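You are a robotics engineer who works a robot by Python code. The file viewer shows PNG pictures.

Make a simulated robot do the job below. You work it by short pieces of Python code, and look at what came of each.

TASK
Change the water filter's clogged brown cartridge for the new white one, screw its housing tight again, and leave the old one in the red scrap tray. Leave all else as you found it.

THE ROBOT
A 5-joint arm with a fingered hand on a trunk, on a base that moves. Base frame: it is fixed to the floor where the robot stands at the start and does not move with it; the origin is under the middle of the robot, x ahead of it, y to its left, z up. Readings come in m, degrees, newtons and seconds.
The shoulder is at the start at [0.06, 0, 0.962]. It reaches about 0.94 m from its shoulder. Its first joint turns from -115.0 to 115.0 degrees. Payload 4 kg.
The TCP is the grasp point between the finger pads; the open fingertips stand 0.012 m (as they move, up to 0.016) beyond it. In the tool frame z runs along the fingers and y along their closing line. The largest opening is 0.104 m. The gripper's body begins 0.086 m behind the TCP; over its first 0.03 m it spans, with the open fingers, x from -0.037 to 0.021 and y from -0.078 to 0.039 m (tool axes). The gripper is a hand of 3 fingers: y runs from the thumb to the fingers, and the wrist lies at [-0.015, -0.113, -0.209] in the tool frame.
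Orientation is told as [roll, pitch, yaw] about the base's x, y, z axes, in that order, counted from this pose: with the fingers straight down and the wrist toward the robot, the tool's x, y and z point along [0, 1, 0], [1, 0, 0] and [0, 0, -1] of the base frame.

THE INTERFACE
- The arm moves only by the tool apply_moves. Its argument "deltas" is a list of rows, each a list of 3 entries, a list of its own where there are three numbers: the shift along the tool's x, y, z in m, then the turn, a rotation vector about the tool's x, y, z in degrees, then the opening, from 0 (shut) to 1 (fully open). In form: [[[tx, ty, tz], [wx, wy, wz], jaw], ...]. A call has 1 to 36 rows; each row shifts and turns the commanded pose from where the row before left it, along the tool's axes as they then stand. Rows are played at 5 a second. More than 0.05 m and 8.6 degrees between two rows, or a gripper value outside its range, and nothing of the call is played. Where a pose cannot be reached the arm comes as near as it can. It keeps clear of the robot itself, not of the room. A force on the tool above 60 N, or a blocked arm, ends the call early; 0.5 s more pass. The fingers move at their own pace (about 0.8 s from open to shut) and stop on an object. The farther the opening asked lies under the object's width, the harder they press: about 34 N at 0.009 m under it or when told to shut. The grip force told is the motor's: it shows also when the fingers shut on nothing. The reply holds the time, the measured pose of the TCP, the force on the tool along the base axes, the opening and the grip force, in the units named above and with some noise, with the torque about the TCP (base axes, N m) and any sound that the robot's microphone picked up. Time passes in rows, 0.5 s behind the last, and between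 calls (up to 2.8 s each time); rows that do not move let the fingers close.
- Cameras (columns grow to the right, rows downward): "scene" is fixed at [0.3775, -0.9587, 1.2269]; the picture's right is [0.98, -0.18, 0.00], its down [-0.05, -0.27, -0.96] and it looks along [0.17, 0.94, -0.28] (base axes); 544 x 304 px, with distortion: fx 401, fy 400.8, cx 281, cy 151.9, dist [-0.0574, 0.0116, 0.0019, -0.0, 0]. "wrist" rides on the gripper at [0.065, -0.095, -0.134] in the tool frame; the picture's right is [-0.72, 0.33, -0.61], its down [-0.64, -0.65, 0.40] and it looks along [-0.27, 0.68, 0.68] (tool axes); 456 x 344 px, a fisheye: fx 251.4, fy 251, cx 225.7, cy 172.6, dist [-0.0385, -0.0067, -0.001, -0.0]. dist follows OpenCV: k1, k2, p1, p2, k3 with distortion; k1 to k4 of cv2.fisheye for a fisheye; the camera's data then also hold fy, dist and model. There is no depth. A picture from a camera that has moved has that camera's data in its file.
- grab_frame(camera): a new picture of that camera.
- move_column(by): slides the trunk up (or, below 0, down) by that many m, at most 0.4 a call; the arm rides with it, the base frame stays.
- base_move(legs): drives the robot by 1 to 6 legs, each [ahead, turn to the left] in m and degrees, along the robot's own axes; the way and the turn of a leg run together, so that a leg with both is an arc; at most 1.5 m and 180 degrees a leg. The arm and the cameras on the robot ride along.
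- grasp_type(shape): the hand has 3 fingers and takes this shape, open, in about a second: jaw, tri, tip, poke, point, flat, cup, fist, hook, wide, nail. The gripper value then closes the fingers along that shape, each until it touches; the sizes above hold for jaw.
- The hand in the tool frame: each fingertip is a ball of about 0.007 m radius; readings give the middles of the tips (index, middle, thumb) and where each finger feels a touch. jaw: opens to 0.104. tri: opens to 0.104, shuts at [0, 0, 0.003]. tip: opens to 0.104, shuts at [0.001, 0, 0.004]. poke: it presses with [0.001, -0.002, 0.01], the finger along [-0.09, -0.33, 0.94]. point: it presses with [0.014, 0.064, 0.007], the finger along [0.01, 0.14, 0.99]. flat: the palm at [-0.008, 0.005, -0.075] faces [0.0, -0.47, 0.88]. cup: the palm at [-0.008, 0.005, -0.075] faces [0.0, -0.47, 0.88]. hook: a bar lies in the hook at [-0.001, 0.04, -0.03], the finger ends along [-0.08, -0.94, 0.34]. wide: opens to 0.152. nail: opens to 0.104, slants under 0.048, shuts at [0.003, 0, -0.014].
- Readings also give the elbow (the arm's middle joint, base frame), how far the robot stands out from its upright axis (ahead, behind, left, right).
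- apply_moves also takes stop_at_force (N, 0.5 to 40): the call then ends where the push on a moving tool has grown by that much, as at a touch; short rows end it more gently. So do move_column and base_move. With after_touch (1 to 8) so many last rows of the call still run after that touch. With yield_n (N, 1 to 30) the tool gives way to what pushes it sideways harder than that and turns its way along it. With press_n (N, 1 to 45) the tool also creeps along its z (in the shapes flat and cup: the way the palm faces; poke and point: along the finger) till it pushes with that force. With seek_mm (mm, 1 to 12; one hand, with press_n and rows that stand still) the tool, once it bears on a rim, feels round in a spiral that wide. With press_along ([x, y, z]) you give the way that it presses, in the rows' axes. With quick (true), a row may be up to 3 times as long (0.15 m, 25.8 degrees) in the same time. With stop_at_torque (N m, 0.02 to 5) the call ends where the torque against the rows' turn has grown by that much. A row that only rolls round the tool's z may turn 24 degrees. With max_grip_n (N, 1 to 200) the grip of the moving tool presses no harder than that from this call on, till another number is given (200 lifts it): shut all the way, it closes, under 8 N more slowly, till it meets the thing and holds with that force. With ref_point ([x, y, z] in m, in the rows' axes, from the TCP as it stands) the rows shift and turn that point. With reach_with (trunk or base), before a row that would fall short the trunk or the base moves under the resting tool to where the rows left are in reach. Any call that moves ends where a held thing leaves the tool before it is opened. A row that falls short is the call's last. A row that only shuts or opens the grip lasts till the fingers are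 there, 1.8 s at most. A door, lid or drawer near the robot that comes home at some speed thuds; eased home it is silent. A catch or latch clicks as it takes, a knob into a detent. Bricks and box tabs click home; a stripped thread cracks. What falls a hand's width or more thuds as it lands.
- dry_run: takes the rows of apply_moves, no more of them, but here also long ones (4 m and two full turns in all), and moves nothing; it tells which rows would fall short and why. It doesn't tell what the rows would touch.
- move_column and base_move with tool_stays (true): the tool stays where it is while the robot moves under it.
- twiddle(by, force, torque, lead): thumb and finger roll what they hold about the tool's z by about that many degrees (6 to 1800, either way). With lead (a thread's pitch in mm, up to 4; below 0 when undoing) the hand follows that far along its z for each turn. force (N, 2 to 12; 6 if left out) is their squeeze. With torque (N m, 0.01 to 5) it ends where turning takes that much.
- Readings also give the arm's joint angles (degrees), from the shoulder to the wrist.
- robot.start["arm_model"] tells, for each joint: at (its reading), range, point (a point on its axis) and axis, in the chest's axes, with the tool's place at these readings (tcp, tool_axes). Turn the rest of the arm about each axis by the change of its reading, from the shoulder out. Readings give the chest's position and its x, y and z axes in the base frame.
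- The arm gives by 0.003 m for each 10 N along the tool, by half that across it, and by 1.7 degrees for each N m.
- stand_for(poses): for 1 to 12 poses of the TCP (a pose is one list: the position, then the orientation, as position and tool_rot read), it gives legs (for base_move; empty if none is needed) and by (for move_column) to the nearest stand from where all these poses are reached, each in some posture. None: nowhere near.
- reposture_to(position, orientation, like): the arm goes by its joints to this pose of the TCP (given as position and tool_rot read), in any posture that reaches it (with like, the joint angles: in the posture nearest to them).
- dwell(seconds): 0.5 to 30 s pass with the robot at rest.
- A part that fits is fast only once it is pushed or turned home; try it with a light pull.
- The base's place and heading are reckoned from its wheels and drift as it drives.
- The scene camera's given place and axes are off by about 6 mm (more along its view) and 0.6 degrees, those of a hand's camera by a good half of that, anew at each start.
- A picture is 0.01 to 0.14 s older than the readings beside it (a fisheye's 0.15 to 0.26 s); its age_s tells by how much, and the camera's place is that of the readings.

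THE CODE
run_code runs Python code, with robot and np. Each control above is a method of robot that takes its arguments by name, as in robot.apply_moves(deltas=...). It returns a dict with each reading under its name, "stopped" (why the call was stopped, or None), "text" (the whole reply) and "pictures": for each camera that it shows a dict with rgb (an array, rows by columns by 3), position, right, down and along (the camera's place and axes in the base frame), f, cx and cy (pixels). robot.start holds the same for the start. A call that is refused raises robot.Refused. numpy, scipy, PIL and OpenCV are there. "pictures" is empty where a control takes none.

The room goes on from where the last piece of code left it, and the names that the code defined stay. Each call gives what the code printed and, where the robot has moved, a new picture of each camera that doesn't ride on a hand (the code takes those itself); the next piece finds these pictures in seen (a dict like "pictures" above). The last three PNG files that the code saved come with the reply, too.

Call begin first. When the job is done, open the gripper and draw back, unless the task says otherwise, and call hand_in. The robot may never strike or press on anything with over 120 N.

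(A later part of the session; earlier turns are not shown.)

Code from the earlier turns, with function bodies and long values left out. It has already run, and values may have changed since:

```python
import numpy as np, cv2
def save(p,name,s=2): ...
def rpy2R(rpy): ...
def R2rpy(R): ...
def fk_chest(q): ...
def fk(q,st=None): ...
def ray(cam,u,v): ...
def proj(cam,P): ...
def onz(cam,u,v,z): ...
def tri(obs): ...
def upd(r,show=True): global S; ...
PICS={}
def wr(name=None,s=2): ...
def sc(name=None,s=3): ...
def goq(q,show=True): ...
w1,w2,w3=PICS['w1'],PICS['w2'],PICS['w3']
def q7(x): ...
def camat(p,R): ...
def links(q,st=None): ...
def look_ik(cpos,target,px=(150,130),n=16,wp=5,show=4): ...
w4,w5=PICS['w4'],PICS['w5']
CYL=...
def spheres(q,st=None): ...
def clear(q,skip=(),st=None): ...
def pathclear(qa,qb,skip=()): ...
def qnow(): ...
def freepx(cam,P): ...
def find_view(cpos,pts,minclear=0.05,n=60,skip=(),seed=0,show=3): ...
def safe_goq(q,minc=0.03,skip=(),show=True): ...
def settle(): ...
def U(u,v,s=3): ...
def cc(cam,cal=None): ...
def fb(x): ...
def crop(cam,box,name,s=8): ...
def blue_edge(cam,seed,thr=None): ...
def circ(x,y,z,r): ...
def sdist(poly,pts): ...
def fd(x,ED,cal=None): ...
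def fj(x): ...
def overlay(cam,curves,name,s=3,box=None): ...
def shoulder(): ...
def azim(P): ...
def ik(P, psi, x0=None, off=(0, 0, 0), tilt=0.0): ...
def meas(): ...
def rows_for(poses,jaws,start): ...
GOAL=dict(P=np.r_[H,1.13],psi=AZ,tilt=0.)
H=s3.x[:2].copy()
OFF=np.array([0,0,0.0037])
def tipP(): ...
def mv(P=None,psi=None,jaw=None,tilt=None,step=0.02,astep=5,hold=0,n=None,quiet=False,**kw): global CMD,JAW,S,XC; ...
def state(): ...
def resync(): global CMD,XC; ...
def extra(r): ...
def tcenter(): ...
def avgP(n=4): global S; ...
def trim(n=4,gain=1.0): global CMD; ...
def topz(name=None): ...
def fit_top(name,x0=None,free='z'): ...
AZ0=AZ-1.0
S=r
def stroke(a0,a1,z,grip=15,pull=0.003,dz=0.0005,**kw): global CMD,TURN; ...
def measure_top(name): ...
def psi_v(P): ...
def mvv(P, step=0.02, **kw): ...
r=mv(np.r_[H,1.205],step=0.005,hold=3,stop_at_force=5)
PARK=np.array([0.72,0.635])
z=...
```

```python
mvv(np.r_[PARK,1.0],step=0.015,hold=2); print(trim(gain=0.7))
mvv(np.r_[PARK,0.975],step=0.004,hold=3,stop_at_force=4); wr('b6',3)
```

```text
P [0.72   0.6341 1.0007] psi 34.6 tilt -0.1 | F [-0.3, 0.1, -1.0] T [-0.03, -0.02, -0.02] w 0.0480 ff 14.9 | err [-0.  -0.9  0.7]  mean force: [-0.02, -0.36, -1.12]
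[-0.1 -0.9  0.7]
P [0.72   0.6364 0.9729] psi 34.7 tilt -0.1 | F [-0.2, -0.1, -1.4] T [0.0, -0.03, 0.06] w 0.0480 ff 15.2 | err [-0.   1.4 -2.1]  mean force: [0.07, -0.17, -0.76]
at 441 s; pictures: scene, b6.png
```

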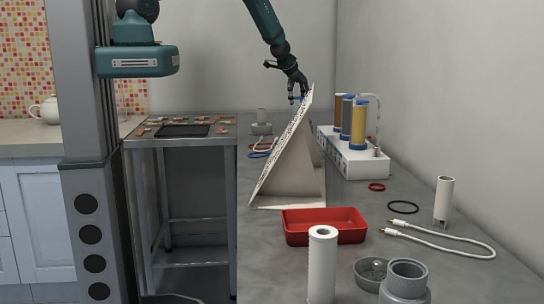

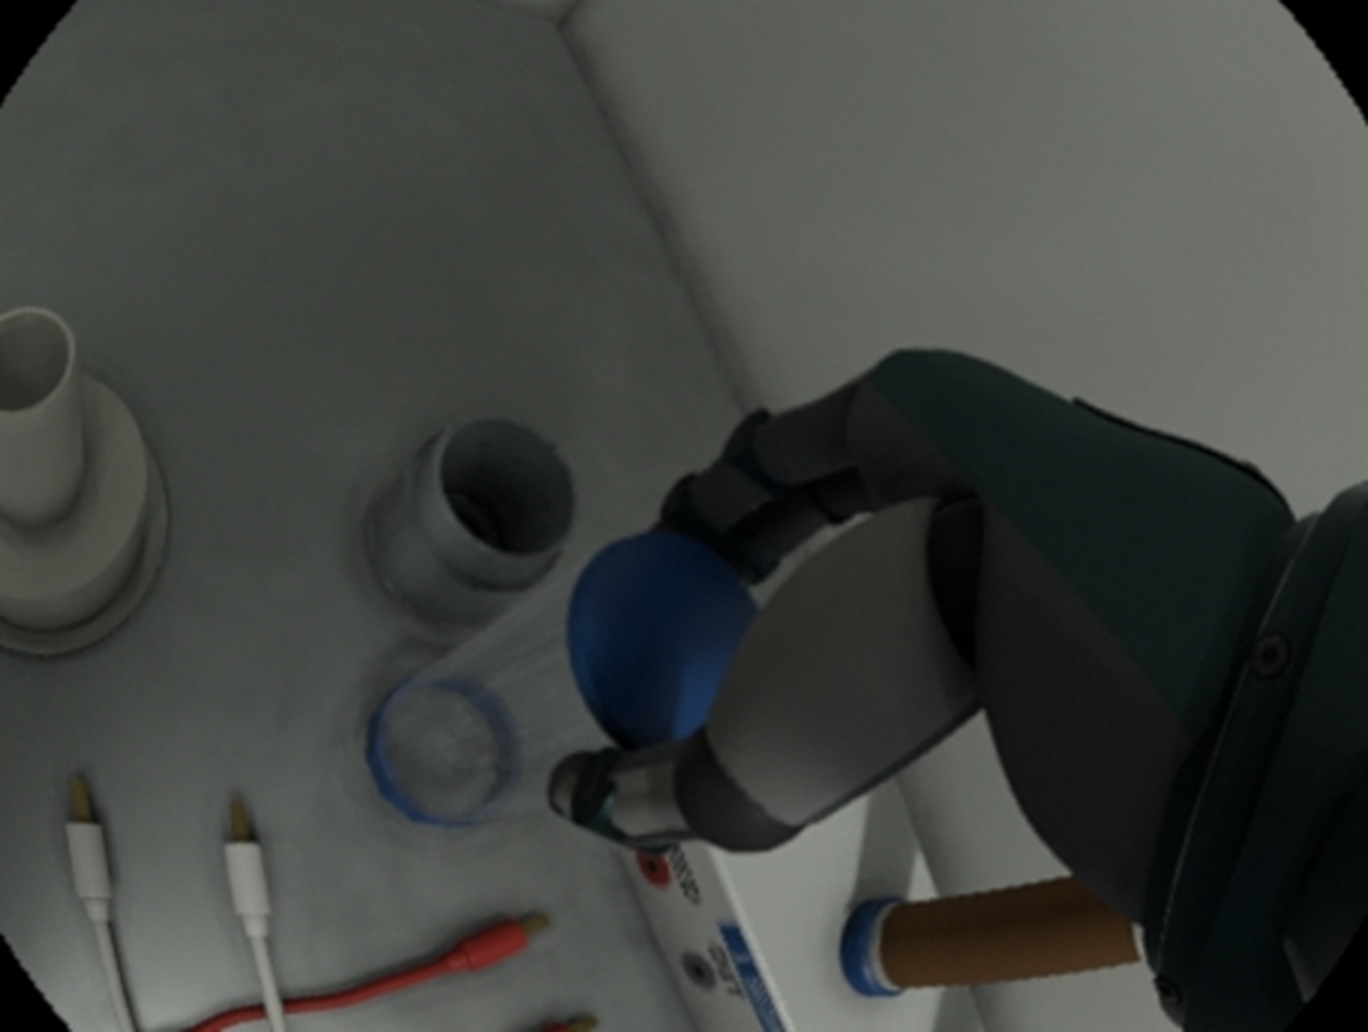

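```python
def mf(n=3):
    mv(hold=n,quiet=True); return np.array(S['mean force'])
def lower_until(zmin,thr=1.0,dz=0.001,verbose=True):
    while GOAL['P'][2]>zmin:
        mv(GOAL['P']-[0,0,dz],hold=3,quiet=True); f=np.array(S['mean force'])
        if verbose: print(round(GOAL['P'][2],4),tipP().round(4),f,S['torque'],*[l for l in extra(S) if 'mean' not in l])
        if f[2]>thr or np.abs(f[:2]).max()>5: return True
    return False
mvv(np.r_[PARK,0.965],step=0.002,hold=3,stop_at_force=3)
lower_until(0.945,thr=0.8,dz=0.0015)
```

```text
P [0.7176 0.6359 0.9645] psi 34.7 tilt -0.1 | F [0.3, -0.1, -1.3] T [-0.01, -0.01, 0.01] w 0.0480 ff 15.1 | err [-2.4  0.9 -0.5]  mean force: [0.06, 0.04, -1.24]
0.9635 [0.7202 0.6365 0.962 ] [-0.06 -0.29 -0.87] [0.0, -0.01, -0.03]
0.962 [0.7185 0.6353 0.961 ] [ 0.06  0.13 -0.85] [-0.03, -0.01, -0.01]
0.9605 [0.7185 0.6362 0.9602] [ 0.13 -0.02 -0.9 ] [0.04, 0.0, -0.02]
0.959 [0.7188 0.6365 0.9581] [ 0.21  0.13 -1.24] [0.04, 0.02, -0.02]
0.9575 [0.7187 0.6363 0.9577] [ 0.19 -0.15 -1.01] [0.04, 0.0, 0.02]
0.956 [0.718  0.6368 0.955 ] [ 0.    0.01 -1.29] [0.01, -0.04, -0.01]
0.9545 [0.7182 0.6359 0.9538] [-0.26  0.16 -1.51] [0.0, 0.03, -0.01]
0.953 [0.7182 0.6362 0.9523] [ 0.09 -0.46  0.97] [0.02, -0.01, -0.02]
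at 450 s; pictures: scene
```

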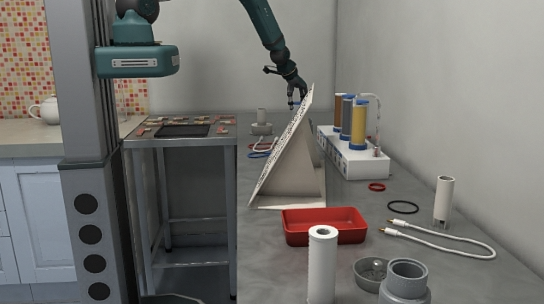

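```python
PARKP=avgP(3); print(PARKP,tcenter())
mv(jaw=0.56,hold=2); mv(jaw=0.65,hold=1); mv(jaw=0.85,hold=1); wr('b7',2)
mvv(np.r_[PARK,1.0],step=0.008,hold=2); wr('b8',2)
print(fit_top('b8',x0=np.r_[PARKP[:2],0.971],free='all'))
CYL['park']=(PARKP[0],PARKP[1],0.031,0.975)
mvv(np.r_[PARK,1.09],step=0.015,quiet=True)
mvv(np.r_[H,1.09],step=0.015,hold=2); print(trim(gain=0.7))
mvv(np.r_[H,1.06],step=0.01,hold=3); wr('b9',3)
```

```text
[0.7181 0.6362 0.9522] (array([0.7186, 0.6359]), array([0.9526, 0.9529, 0.9528]))
P [0.7185 0.6357 0.9523] psi 34.7 tilt -0.1 | F [-0.2, -0.3, 0.8] T [0.0, 0.0, 0.01] w 0.0582 ff 0.0 | err [-1.5  0.7 -0.7]  mean force: [0.36, -0.05, 0.45]
P [0.7185 0.6357 0.9523] psi 34.7 tilt -0.1 | F [0.3, -0.6, -0.3] T [0.01, 0.02, 0.0] w 0.0667 ff 0.1 | err [-1.5  0.7 -0.7] 
P [0.7185 0.6357 0.9523] psi 34.7 tilt -0.1 | F [0.5, -0.4, -0.5] T [-0.01, 0.0, 0.01] w 0.0885 ff 0.1 | err [-1.5  0.7 -0.7]  mean force: [-0.06, -0.08, 0.16]
P [0.7182 0.6363 1.0002] psi 34.7 tilt -0.1 | F [1.0, 0.7, 0.6] T [-0.02, 0.0, -0.02] w 0.0885 ff 0.0 | err [-1.8  1.3  0.2]  mean force: [-0.3, 0.49, -0.01]
(array([0.7159, 0.6356, 0.9742]), 0.23)
P [0.8471 0.4702 1.0879] psi 17.7 tilt -0.1 | F [0.1, -0.8, 0.6] T [0.0, 0.0, 0.06] w 0.0885 ff 0.1 | err [-0.   1.1 -2.1]  mean force: [-0.01, -0.09, 0.06]
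[ 0.1  0.8 -2. ]
P [0.845  0.4689 1.0605] psi 17.7 tilt -0.1 | F [0.0, 0.7, -0.1] T [0.01, -0.01, -0.02] w 0.0885 ff 0.1 | err [-2.1 -0.2  0.5]  mean force: [0.19, 0.18, -0.05]
at 465 s; pictures: scene, b7.png, b8.png, b9.png
```

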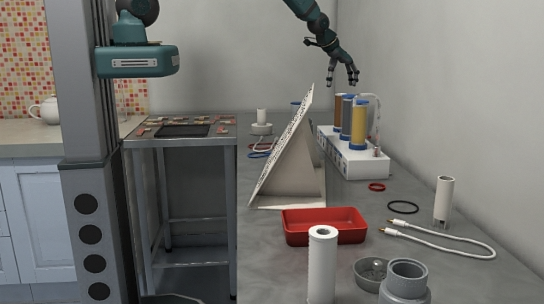

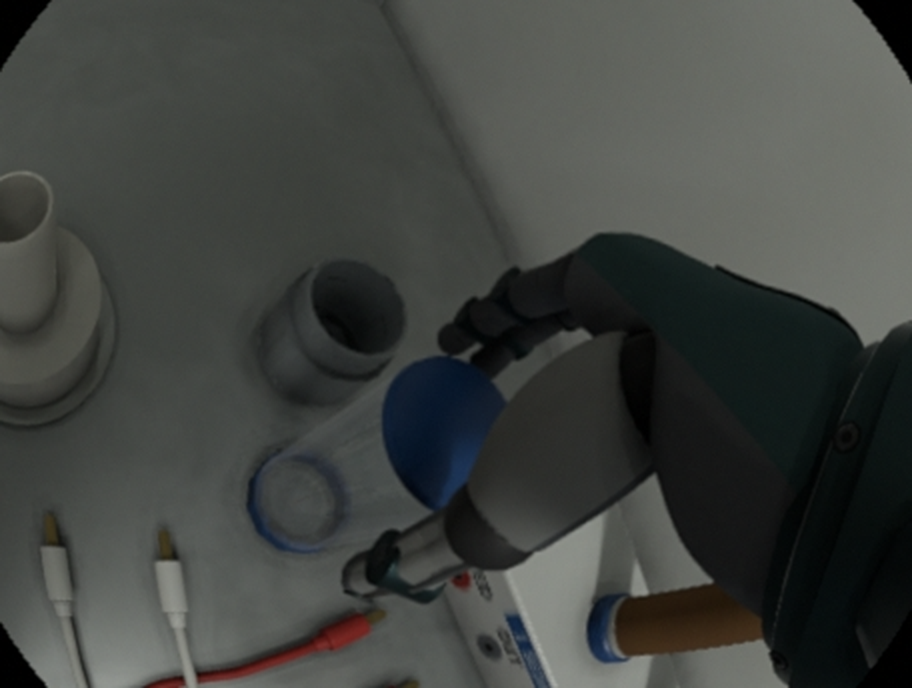

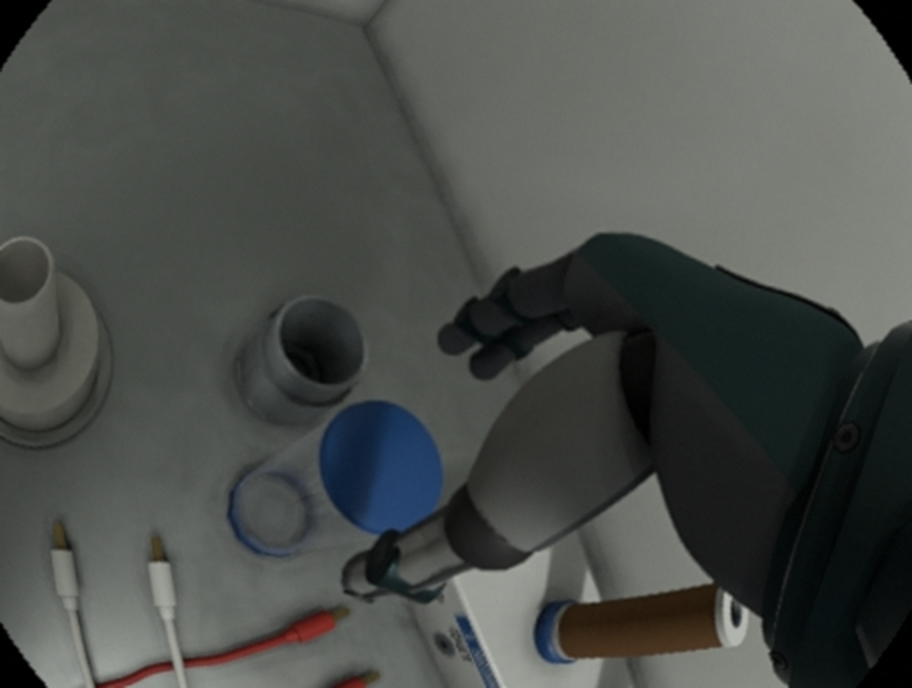

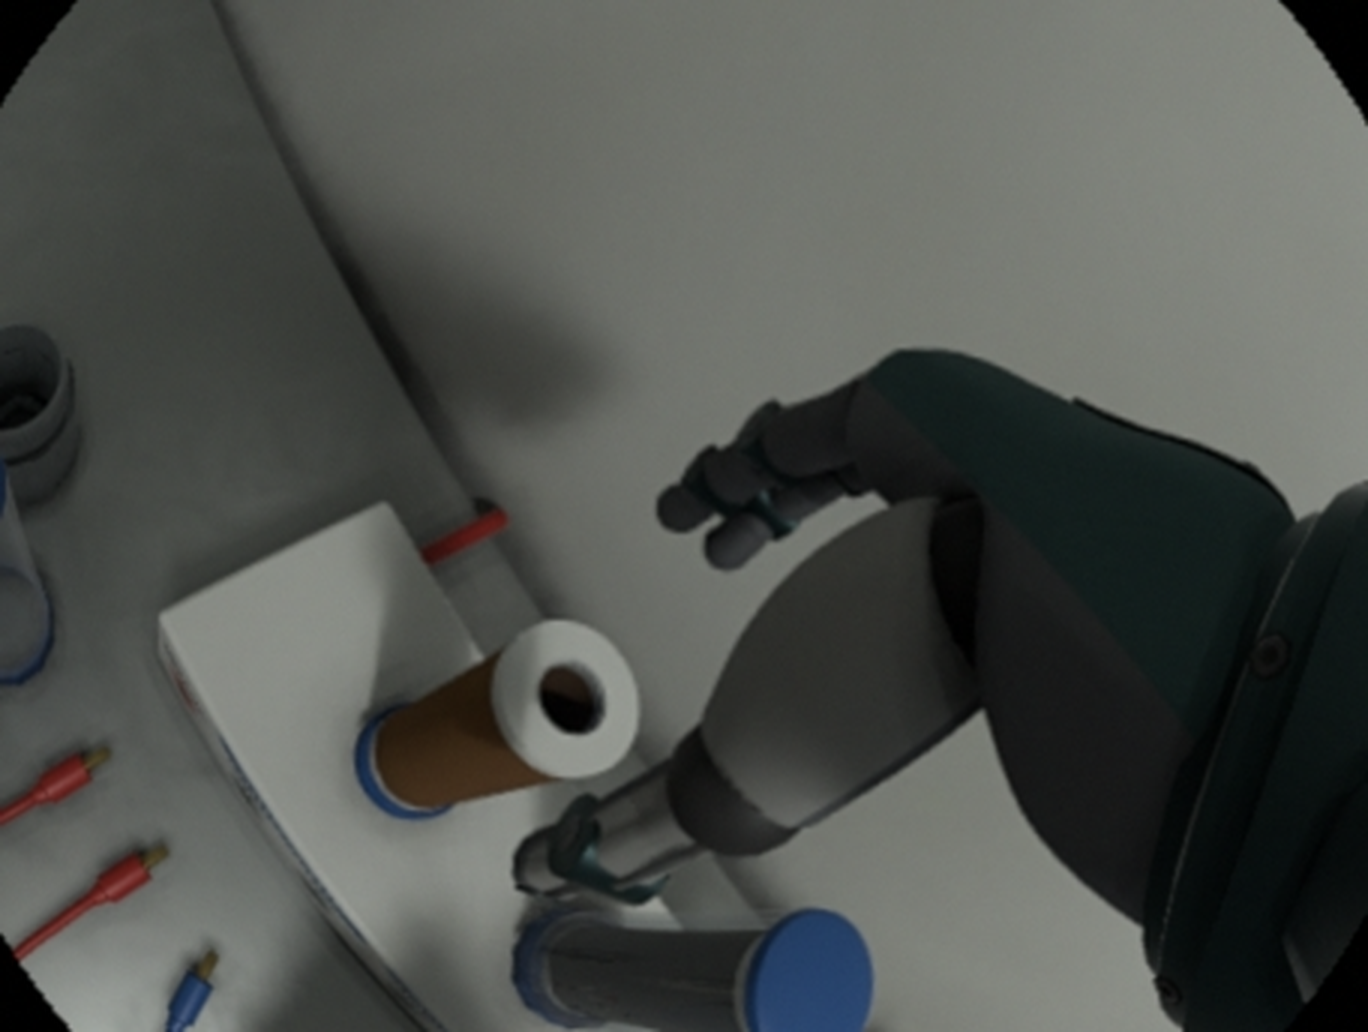

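```python
b9,b5,b8=PICS['b9'],PICS['b5'],PICS['b8']
print(tri([(cc(b9),*U(571,698)),(cc(b5),*U(743,950)),(cc(b8),*U(735,611,2)),(cc(PICS['b2']),*U(493,733))]))
def white_edge(cam,seed,thr=None,fill=True):
    g=cam['rgb'].astype(np.float32).mean(2); G=cv2.resize(g,None,fx=4,fy=4,interpolation=cv2.INTER_CUBIC)
    return G
cv=[(circ(H[0],H[1],1.028,0.021),(255,0,0)),(circ(H[0],H[1],1.028,0.009),(255,0,0)),(circ(H[0],H[1],0.899,0.021),(255,255,0)),(circ(H[0],H[1],0.897,0.025),(0,255,0)),(circ(H[0],H[1],0.880,0.025),(0,255,255))]
overlay(b9,cv,'c1.png',8,(105,195,225,285)); overlay(b8,cv,'c2.png',8,(255,275,385,344))
```

```text
(array([0.8467, 0.4697, 1.0265]), [0.0012, 0.0009, 0.0004, 0.0004])
at 465 s; pictures: c1.png, c2.png
```

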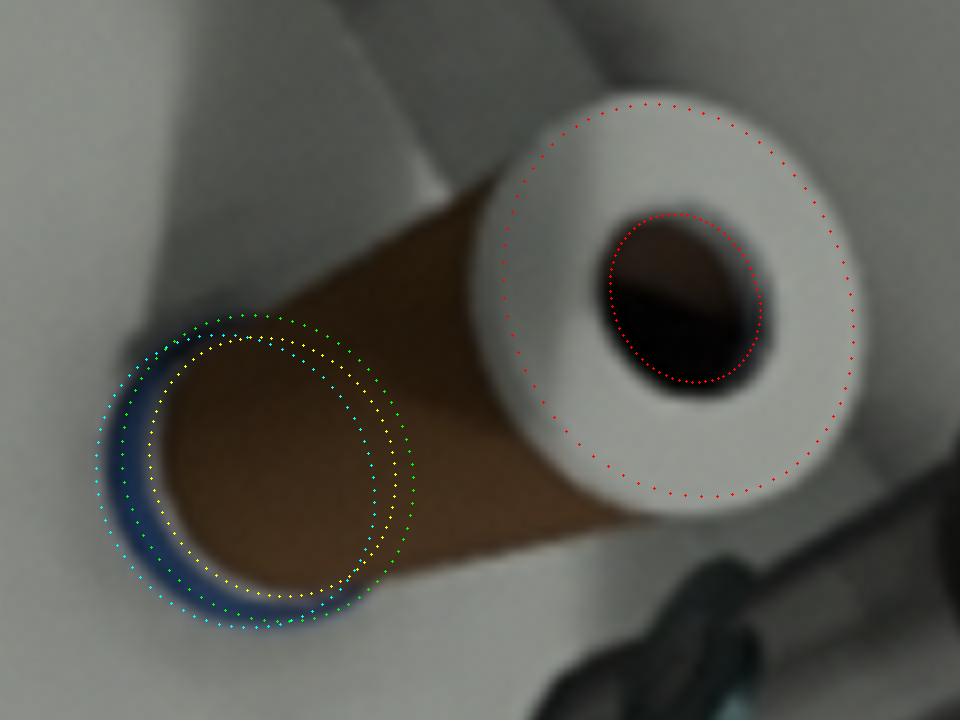

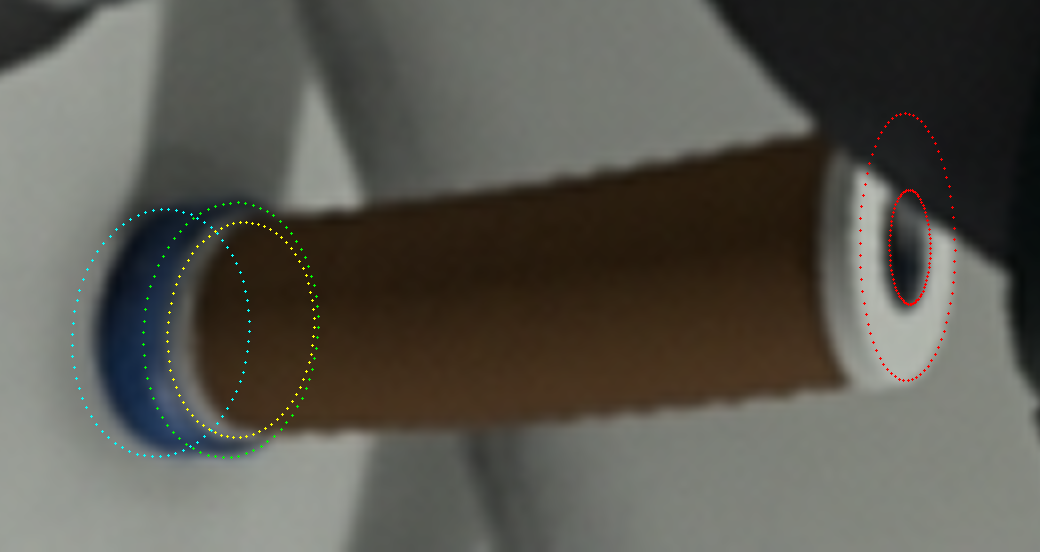

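```python
RAD=0.022
mv(np.r_[H,1.04],jaw=0.68,step=0.01,quiet=True); print(trim(gain=0.5))
mv(np.r_[H,1.010],step=0.005,stop_at_force=4); print(trim(gain=0.5)); mv(jaw=0.5,hold=2)
mv(jaw=0,hold=4,max_grip_n=15); print(S['touch'],tcenter()); OLDP=avgP(3); print(OLDP); wr('c0',3)
r=mv(np.r_[H,1.016],step=0.002,hold=3,stop_at_force=6)
if not r['stopped']:
    r=mv(np.r_[H,1.03],step=0.003,hold=3,stop_at_force=6); wr('c1',3)
if not r['stopped']:
    r=mv(np.r_[H,1.07],step=0.004,hold=3,stop_at_force=6); wr('c2',3)
```

```text
[-1.   0.6  1.1]
P [0.847  0.4687 1.01  ] psi 17.7 tilt -0.1 | F [-0.1, 0.5, -0.7] T [0.02, -0.01, 0.0] w 0.0707 ff 0.1 | err [-0.1 -0.4  0. ] 
[-0.1 -0.3 -0.1]
P [0.847  0.4688 1.0099] psi 17.7 tilt -0.1 | F [-0.4, 0.2, -0.8] T [-0.01, 0.03, -0.05] w 0.0514 ff 0.1 | err [-0.1 -0.3 -0.1]  mean force: [0.27, -0.26, 0.5]
P [0.847  0.4689 1.0099] psi 17.7 tilt -0.1 | F [-0.4, 0.7, -0.7] T [-0.04, 0.0, 0.03] w 0.0325 ff 14.6 | err [-0.1 -0.2 -0.1]  mean force: [-0.24, 0.02, 0.21]
[[0.0074, 0.0194, 0.0035], [-0.008, 0.02, 0.0033], [-0.0011, -0.0208, 0.0033]] (array([0.8473, 0.4675]), array([1.01  , 1.0103, 1.0103]))
[0.847  0.469  1.0099]
P [0.8467 0.47   1.0167] psi 17.7 tilt -0.1 | F [-0.8, -0.1, -1.3] T [-0.03, 0.0, -0.01] w 0.0325 ff 15.2 | err [-0.4  0.9  0.7]  mean force: [-0.41, -0.1, -0.62]
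P [0.8466 0.4695 1.0313] psi 17.7 tilt -0.1 | F [-0.2, -0.3, -1.0] T [-0.01, -0.03, -0.01] w 0.0325 ff 14.9 | err [-0.5  0.4  1.3]  mean force: [0.29, 0.07, -0.37]
P [0.8472 0.4708 1.0697] psi 17.7 tilt -0.1 | F [-0.5, 0.7, -0.2] T [0.0, 0.01, 0.02] w 0.0325 ff 15.1 | err [ 0.1  1.7 -0.3]  mean force: [-0.23, 0.15, -0.79]
at 483 s; pictures: scene, c0.png, c1.png, c2.png
```

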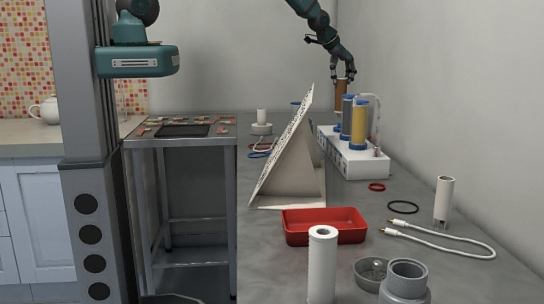

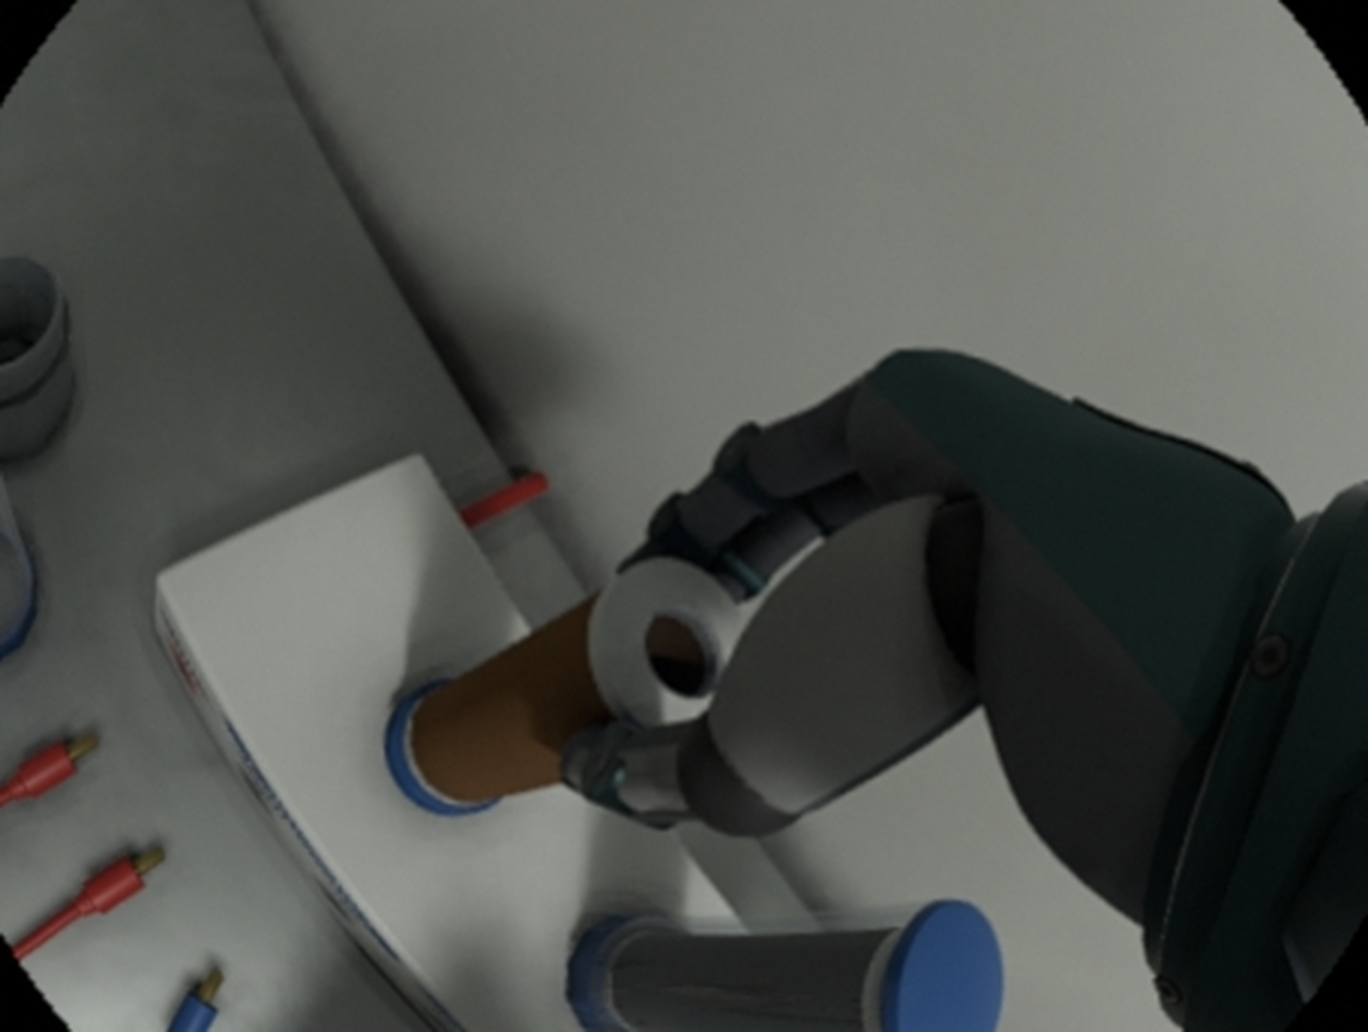

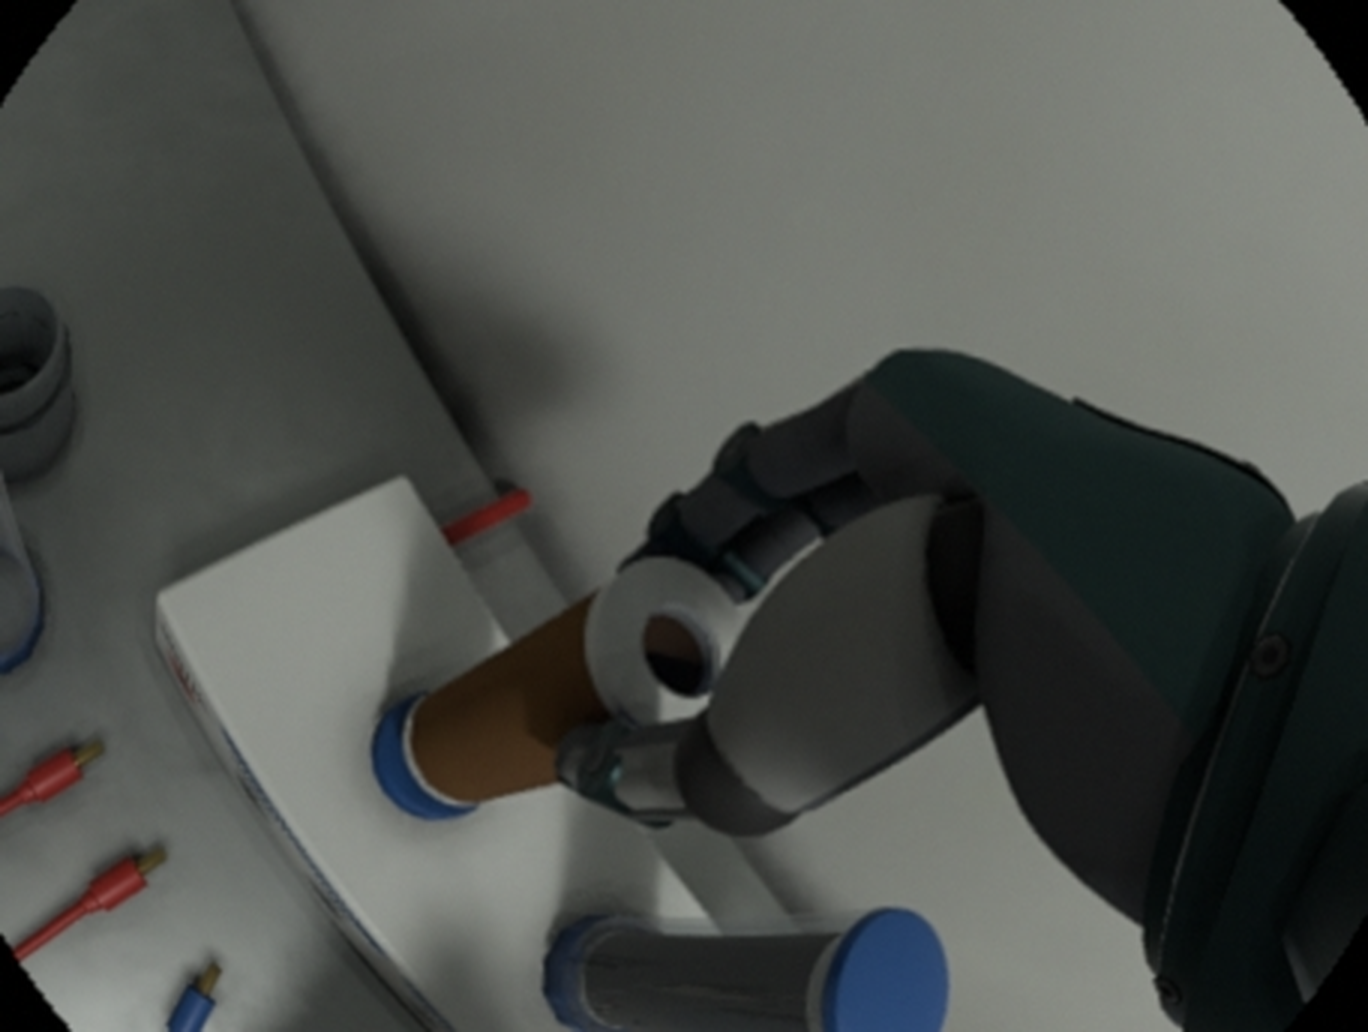

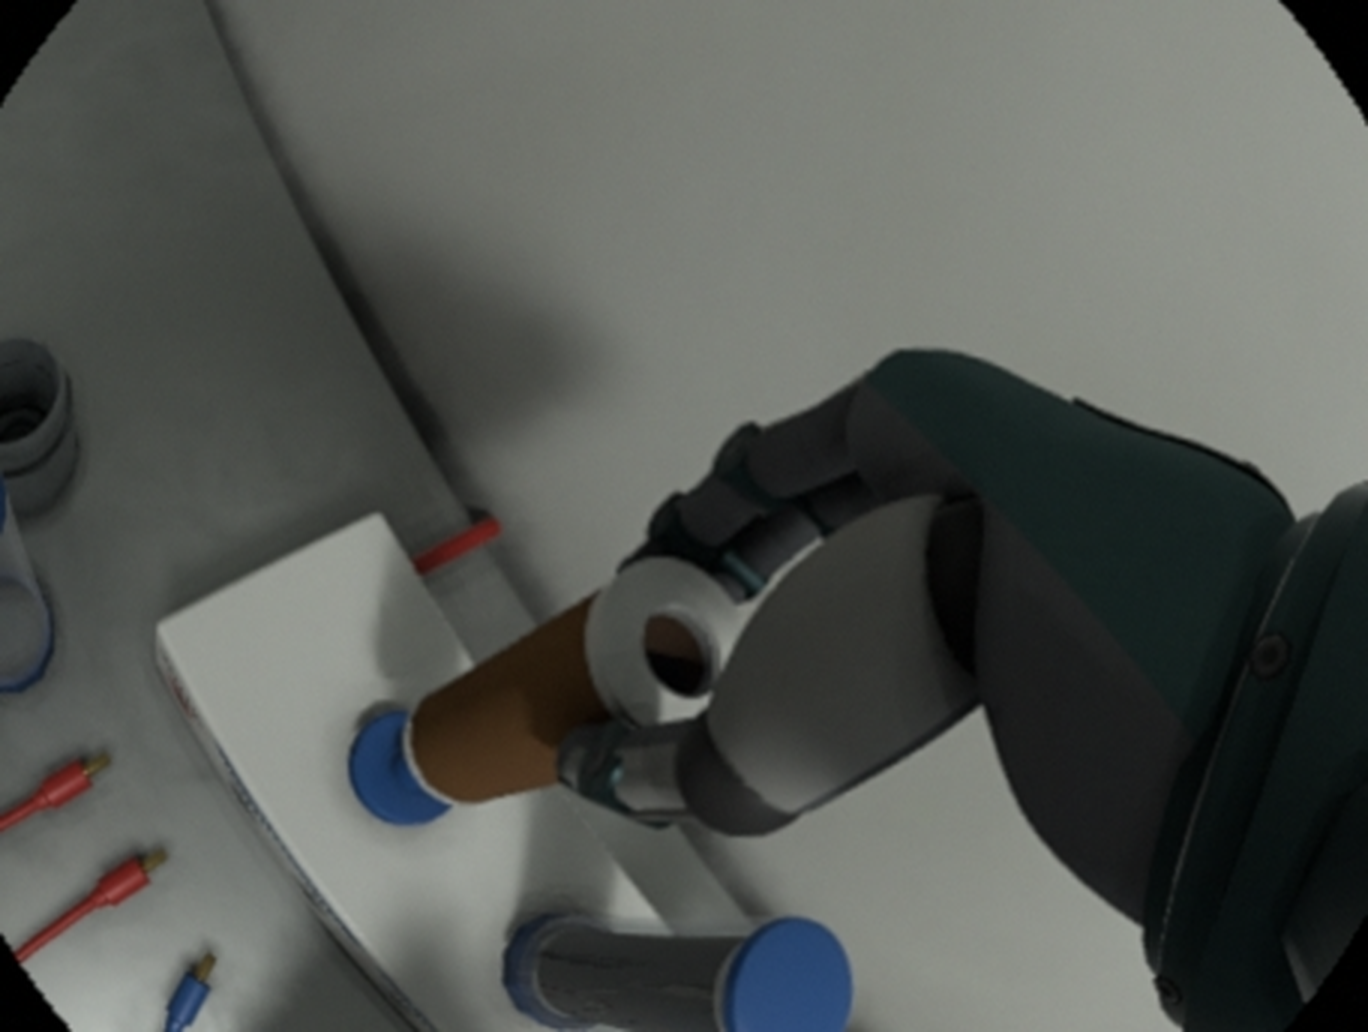

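```python
mvv(np.r_[H,1.15],step=0.01,hold=2); wr('c3',3)
mvv(np.r_[H,1.27],step=0.015)
TR=[tri([(cc(w4),*U(*a)),(cc(w2),*U(*b,2)),(cc(w3),*U(*c,2))]) for a,b,c in [((280,213),(252,590),(18,470)),((168,312),(337,628),(107,471)),((300,488),(378,509),(105,321)),((412,390),(305,470),(24,319))]]
for t in TR: print(t)
TC=np.mean([t[0] for t in TR],0); print(TC)
for P in ([0.78,0.2,1.27],[0.62,-0.18,1.27],[0.62,-0.18,0.93],[0.58,-0.18,0.93],[0.54,-0.42,0.93],[0.54,-0.42,1.27]):
    x=ik(np.array(P),psi_v(P),off=OFF); print(P,x.round(1),clear(q7(x)))
```

```text
P [0.8481 0.4695 1.1499] psi 17.7 tilt -0.1 | F [0.5, 0.4, 0.2] T [0.03, 0.0, -0.01] w 0.0325 ff 14.8 | err [ 1.   0.4 -0.1]  mean force: [-0.04, 0.07, -0.06]
P [0.8473 0.4708 1.2693] psi 17.7 tilt -0.1 | F [-0.2, -0.2, -1.9] T [0.0, 0.0, 0.01] w 0.0333 ff 14.9 | err [ 0.2  1.7 -0.7] 
(array([ 0.5211, -0.1372,  0.8507]), [0.0052, 0.0027, 0.0041])
(array([ 0.5144, -0.2452,  0.852 ]), [0.0016, 0.0015, 0.0023])
(array([ 0.6785, -0.254 ,  0.863 ]), [0.0031, 0.0037, 0.0032])
(array([ 0.6836, -0.1483,  0.8618]), [0.0043, 0.0032, 0.0029])
[ 0.5994 -0.1962  0.8569]
[0.78, 0.2, 1.27] [ 6.6 19.6 98.8 24.6  0. ] [('wall', (0.134, 'h2')), ('sign', (0.174, 'h1')), ('faucet', (0.184, 'h0'))]
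[0.62, -0.18, 1.27] [46.7 22.  95.3 25.7  0. ] [('sign', (0.179, 'h1')), ('wall', (0.283, 'h2')), ('tube', (0.367, 'h0'))]
[0.62, -0.18, 0.93] [ 46.7  59.9  95.5 -12.3   0. ] [('sign', (-0.012, 'h10')), ('counter', (0.108, 'h0')), ('tube', (0.174, 'h2'))]
[0.58, -0.18, 0.93] [ 49.6  57.7 101.7 -16.4   0. ] [('sign', (-0.009, 'h10')), ('counter', (0.108, 'h0')), ('new', (0.169, 'h2'))]
[0.54, -0.42, 0.93] [63.9 80.  48.4 14.6  0. ] [('trap', (0.004, 'h0')), ('new', (0.017, 'h0')), ('counter', (0.108, 'h0'))]
[0.54, -0.42, 1.27] [63.9 50.5 48.1 44.4  0. ] [('new', (0.315, 'h0')), ('trap', (0.334, 'h0')), ('sign', (0.341, 'h1'))]
at 487 s; pictures: scene, c3.png
```

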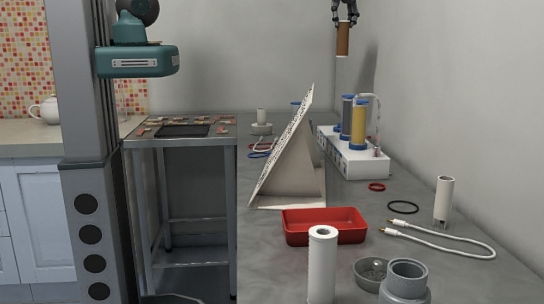

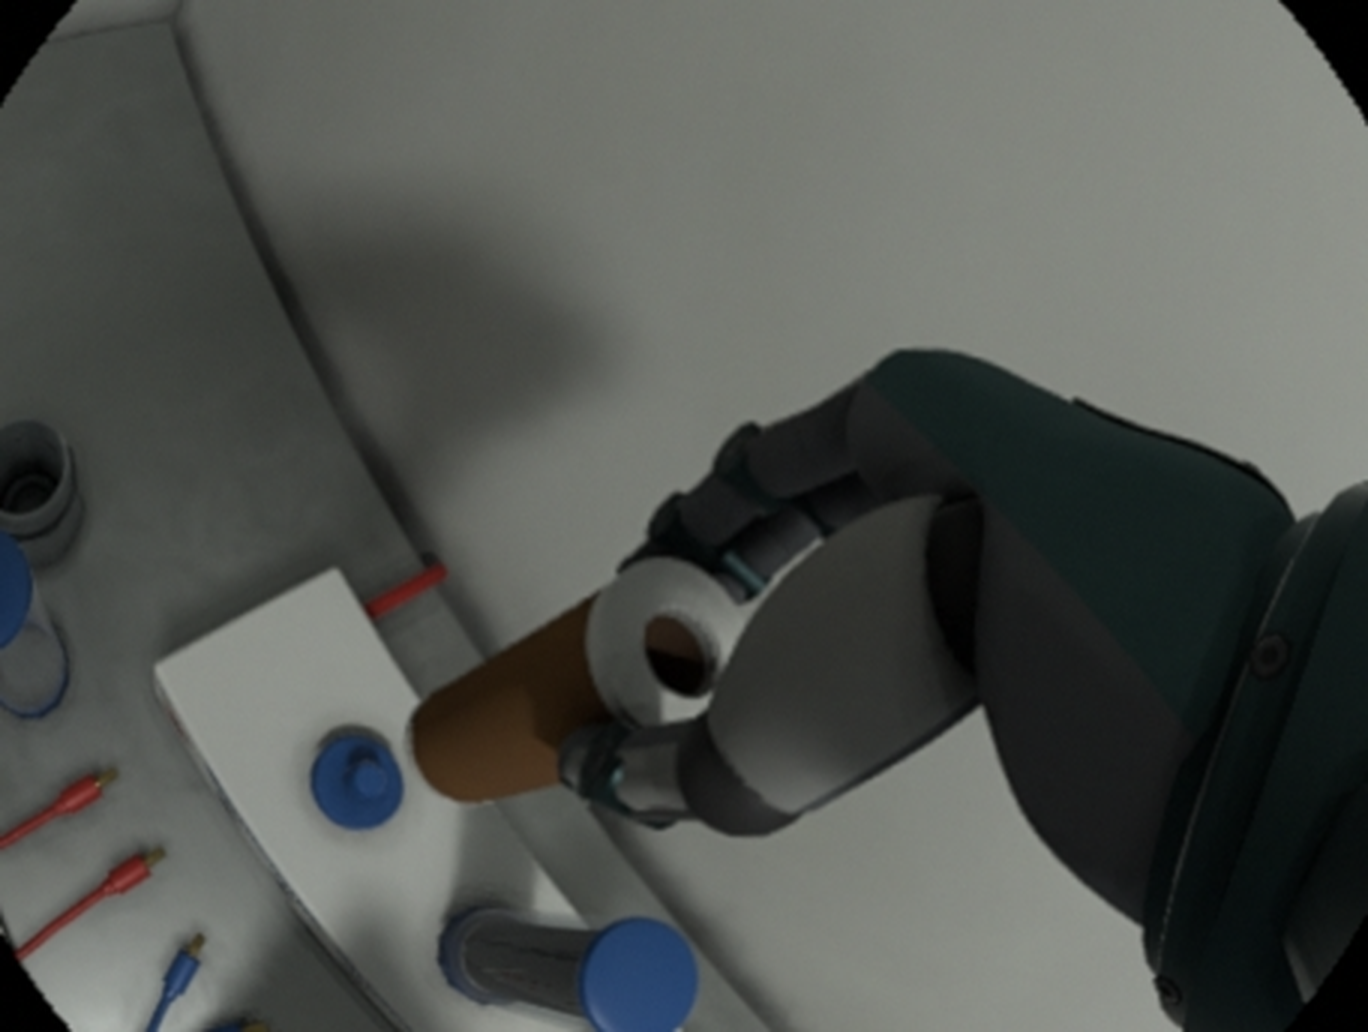

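```python
sh=shoulder()
def polar(r,a,z): s=shoulder(); return np.array([s[0]+r*np.cos(np.radians(a)),s[1]+r*np.sin(np.radians(a)),z])
mvv(polar(0.5,15,1.30),step=0.02,quiet=True)
for a in range(5,-100,-13): mvv(polar(0.5,a,1.30),step=0.025,quiet=True)
mv(hold=3); wr('d0',3)
mvv(polar(0.5,-86,1.30),step=0.025,quiet=True); mvv(polar(0.5,-73,1.30),step=0.025,quiet=True); mv(hold=3); wr('d1',3)
def floor_overlay(cam,name,c=(0.08,-0.28)):
    overlay(cam,[(circ(c[0],c[1],0.0,0.29),(255,255,0)),(circ(c[0],c[1],0.2,0.29),(0,255,0))],name,3)
floor_overlay(PICS['d0'],'d0.png'); floor_overlay(PICS['d1'],'d1.png')
```

```text
P [ 0.1153 -0.2467  1.3003] psi -100.3 tilt -0.1 | F [0.1, 1.1, -0.4] T [-0.03, -0.02, -0.01] w 0.0346 ff 14.9 | err [ 4.3 -1.8  0.3]  mean force: [0.01, 0.2, -0.94]
P [ 0.3392 -0.2314  1.2996] psi -74.3 tilt 0.0 | F [0.4, -0.3, -1.1] T [0.0, 0.0, 0.03] w 0.0343 ff 15.0 | err [ 3.5 -2.3 -0.4]  mean force: [0.25, -0.09, -1.0]
at 510 s; pictures: scene, d0.png, d1.png
```

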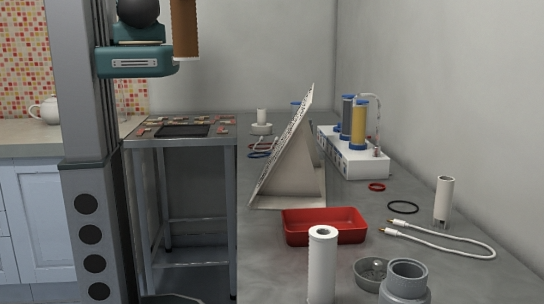

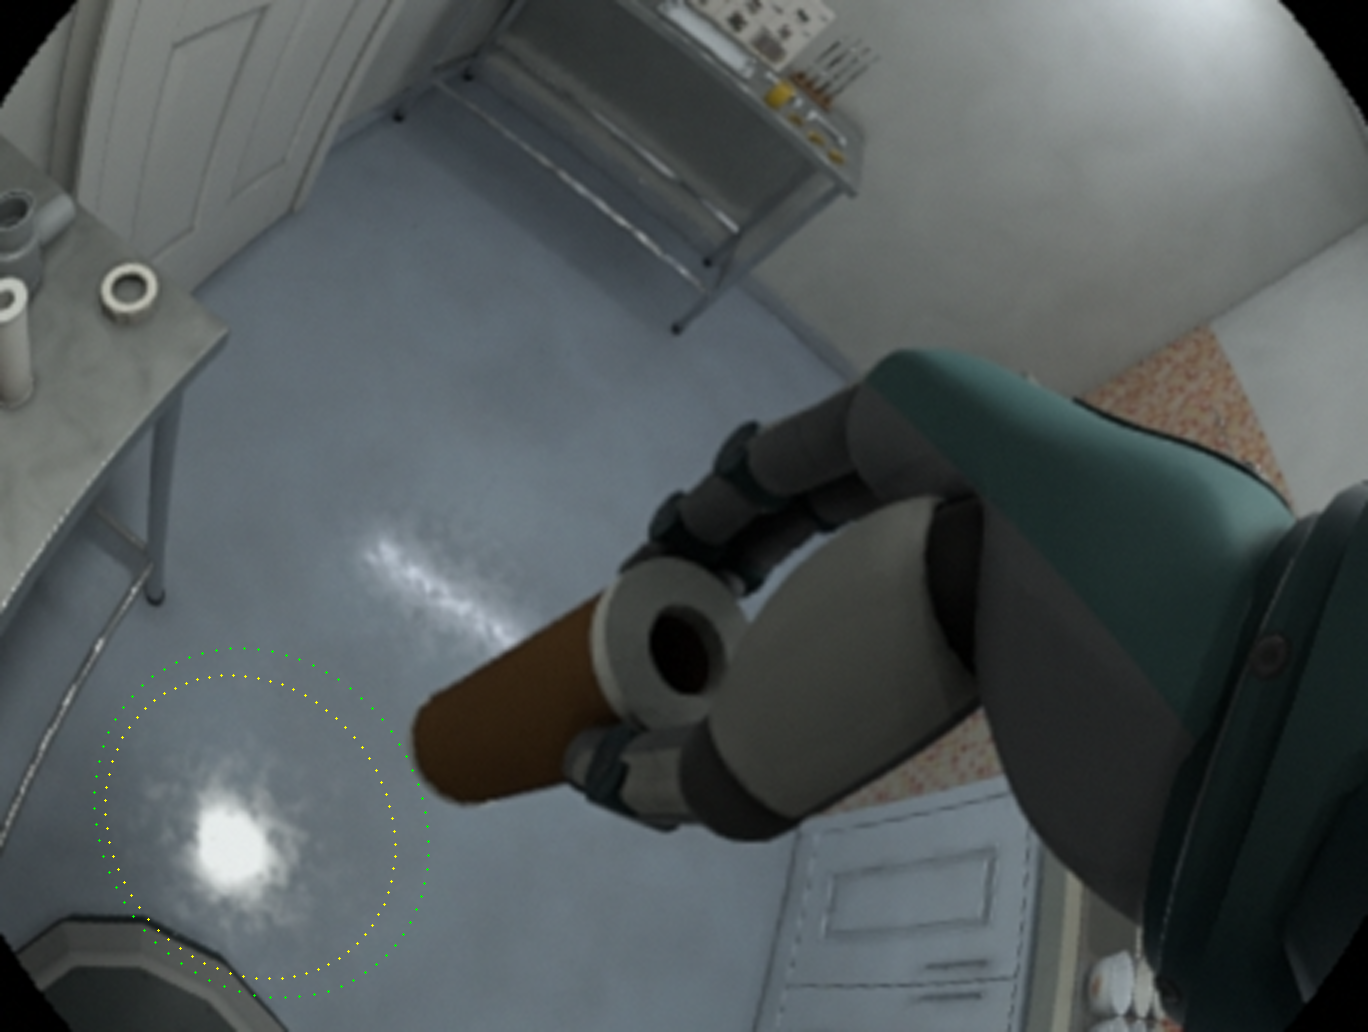

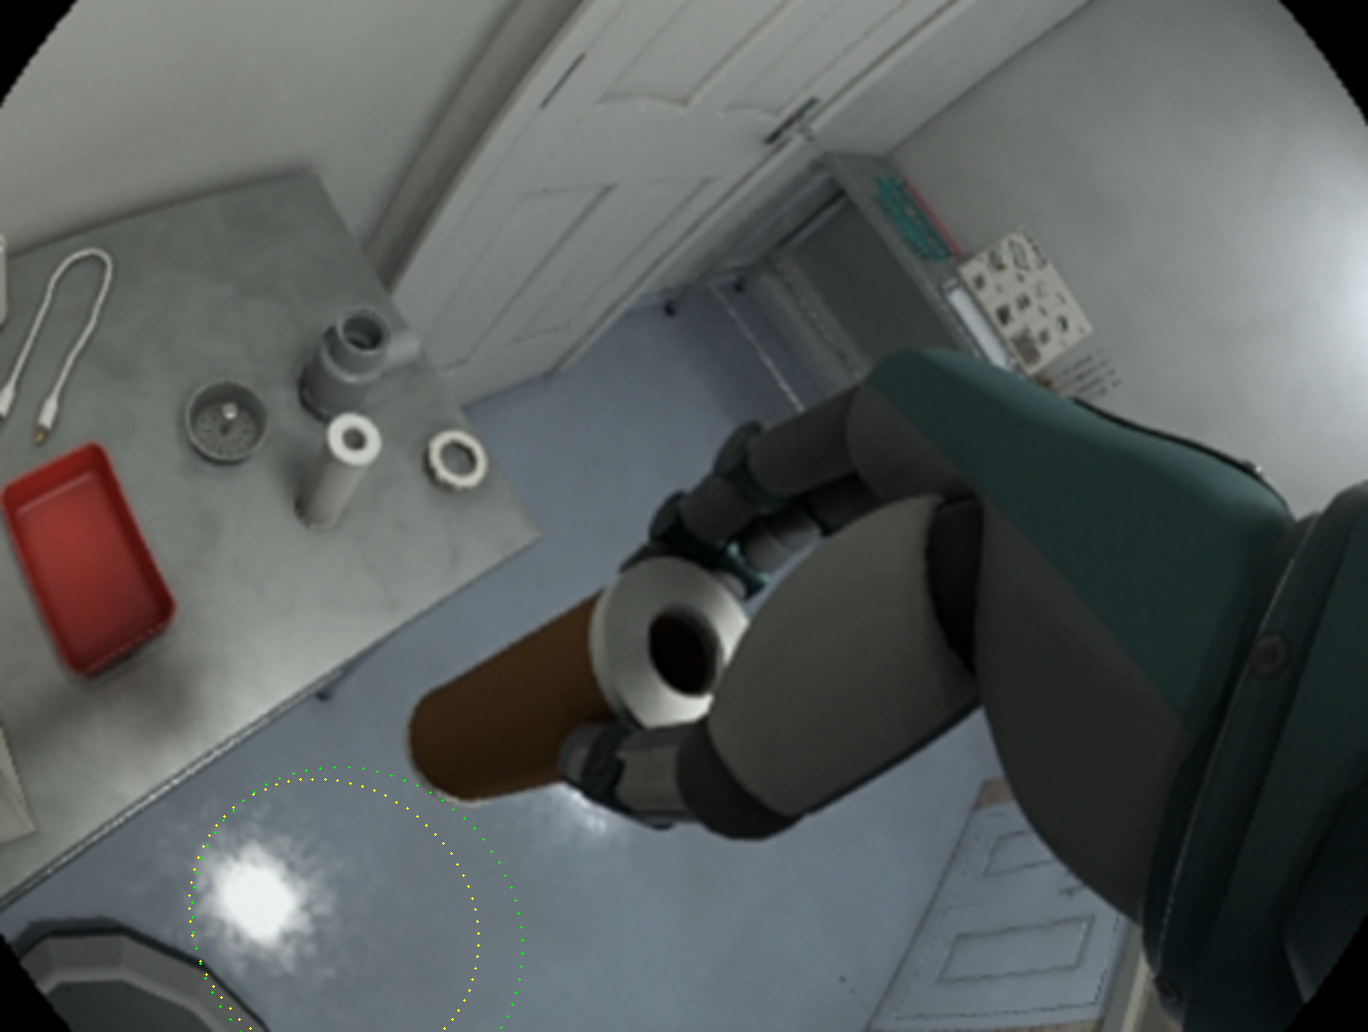

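```python
for a in range(-60,45,13): mvv(polar(0.5,a,1.30),step=0.025,quiet=True)
print(state(),S['joint angles'])
upd(robot.base_move(legs=[[0,-96],[0.55,0],[0,60]]))
print(S['robot x, y, heading'],S['chest position'],S['chest axes']); settle(); resync(); print(GOAL,psi_v(GOAL['P']))
wr('d2',3)
```

```text
P [0.5482 0.5972 1.2989] psi 42.6 tilt -0.1 | F [0.4, -0.5, -0.9] T [-0.03, -0.03, -0.03] w 0.0348 ff 15.1 [-42.1, 3.3, 0.0, 115.1, 0.0, 24.7, -0.2]
t 534.5 pos [0.6173, -0.2583, 1.3026] rot [-0.1, 0.1, 7.2] F [-0.2, 0.0, -0.2] T [0.0, 0.02, -0.02] w 0.0337 ff 14.8 q [-42.1, 3.3, 0.0, 115.2, 0.0, 24.6, -0.2] stopped None
   > touch: [[0.0065, 0.0189, 0.0039], [-0.0092, 0.0195, 0.0037], [-0.0012, -0.021, 0.0026]]
[0.076, -0.2969, -34.9] [0.0748, -0.3001, 1.3111] [[0.8195, -0.5731, -0.0001], [0.5731, 0.8195, -0.0002], [0.0002, 0.0001, 1.0]]
{'P': array([ 0.6173, -0.2587,  1.299 ]), 'psi': np.float64(7.099999999999999), 'tilt': np.float64(-0.10000000000000002)} 7.021765736631566
at 535 s; pictures: scene, d2.png
```

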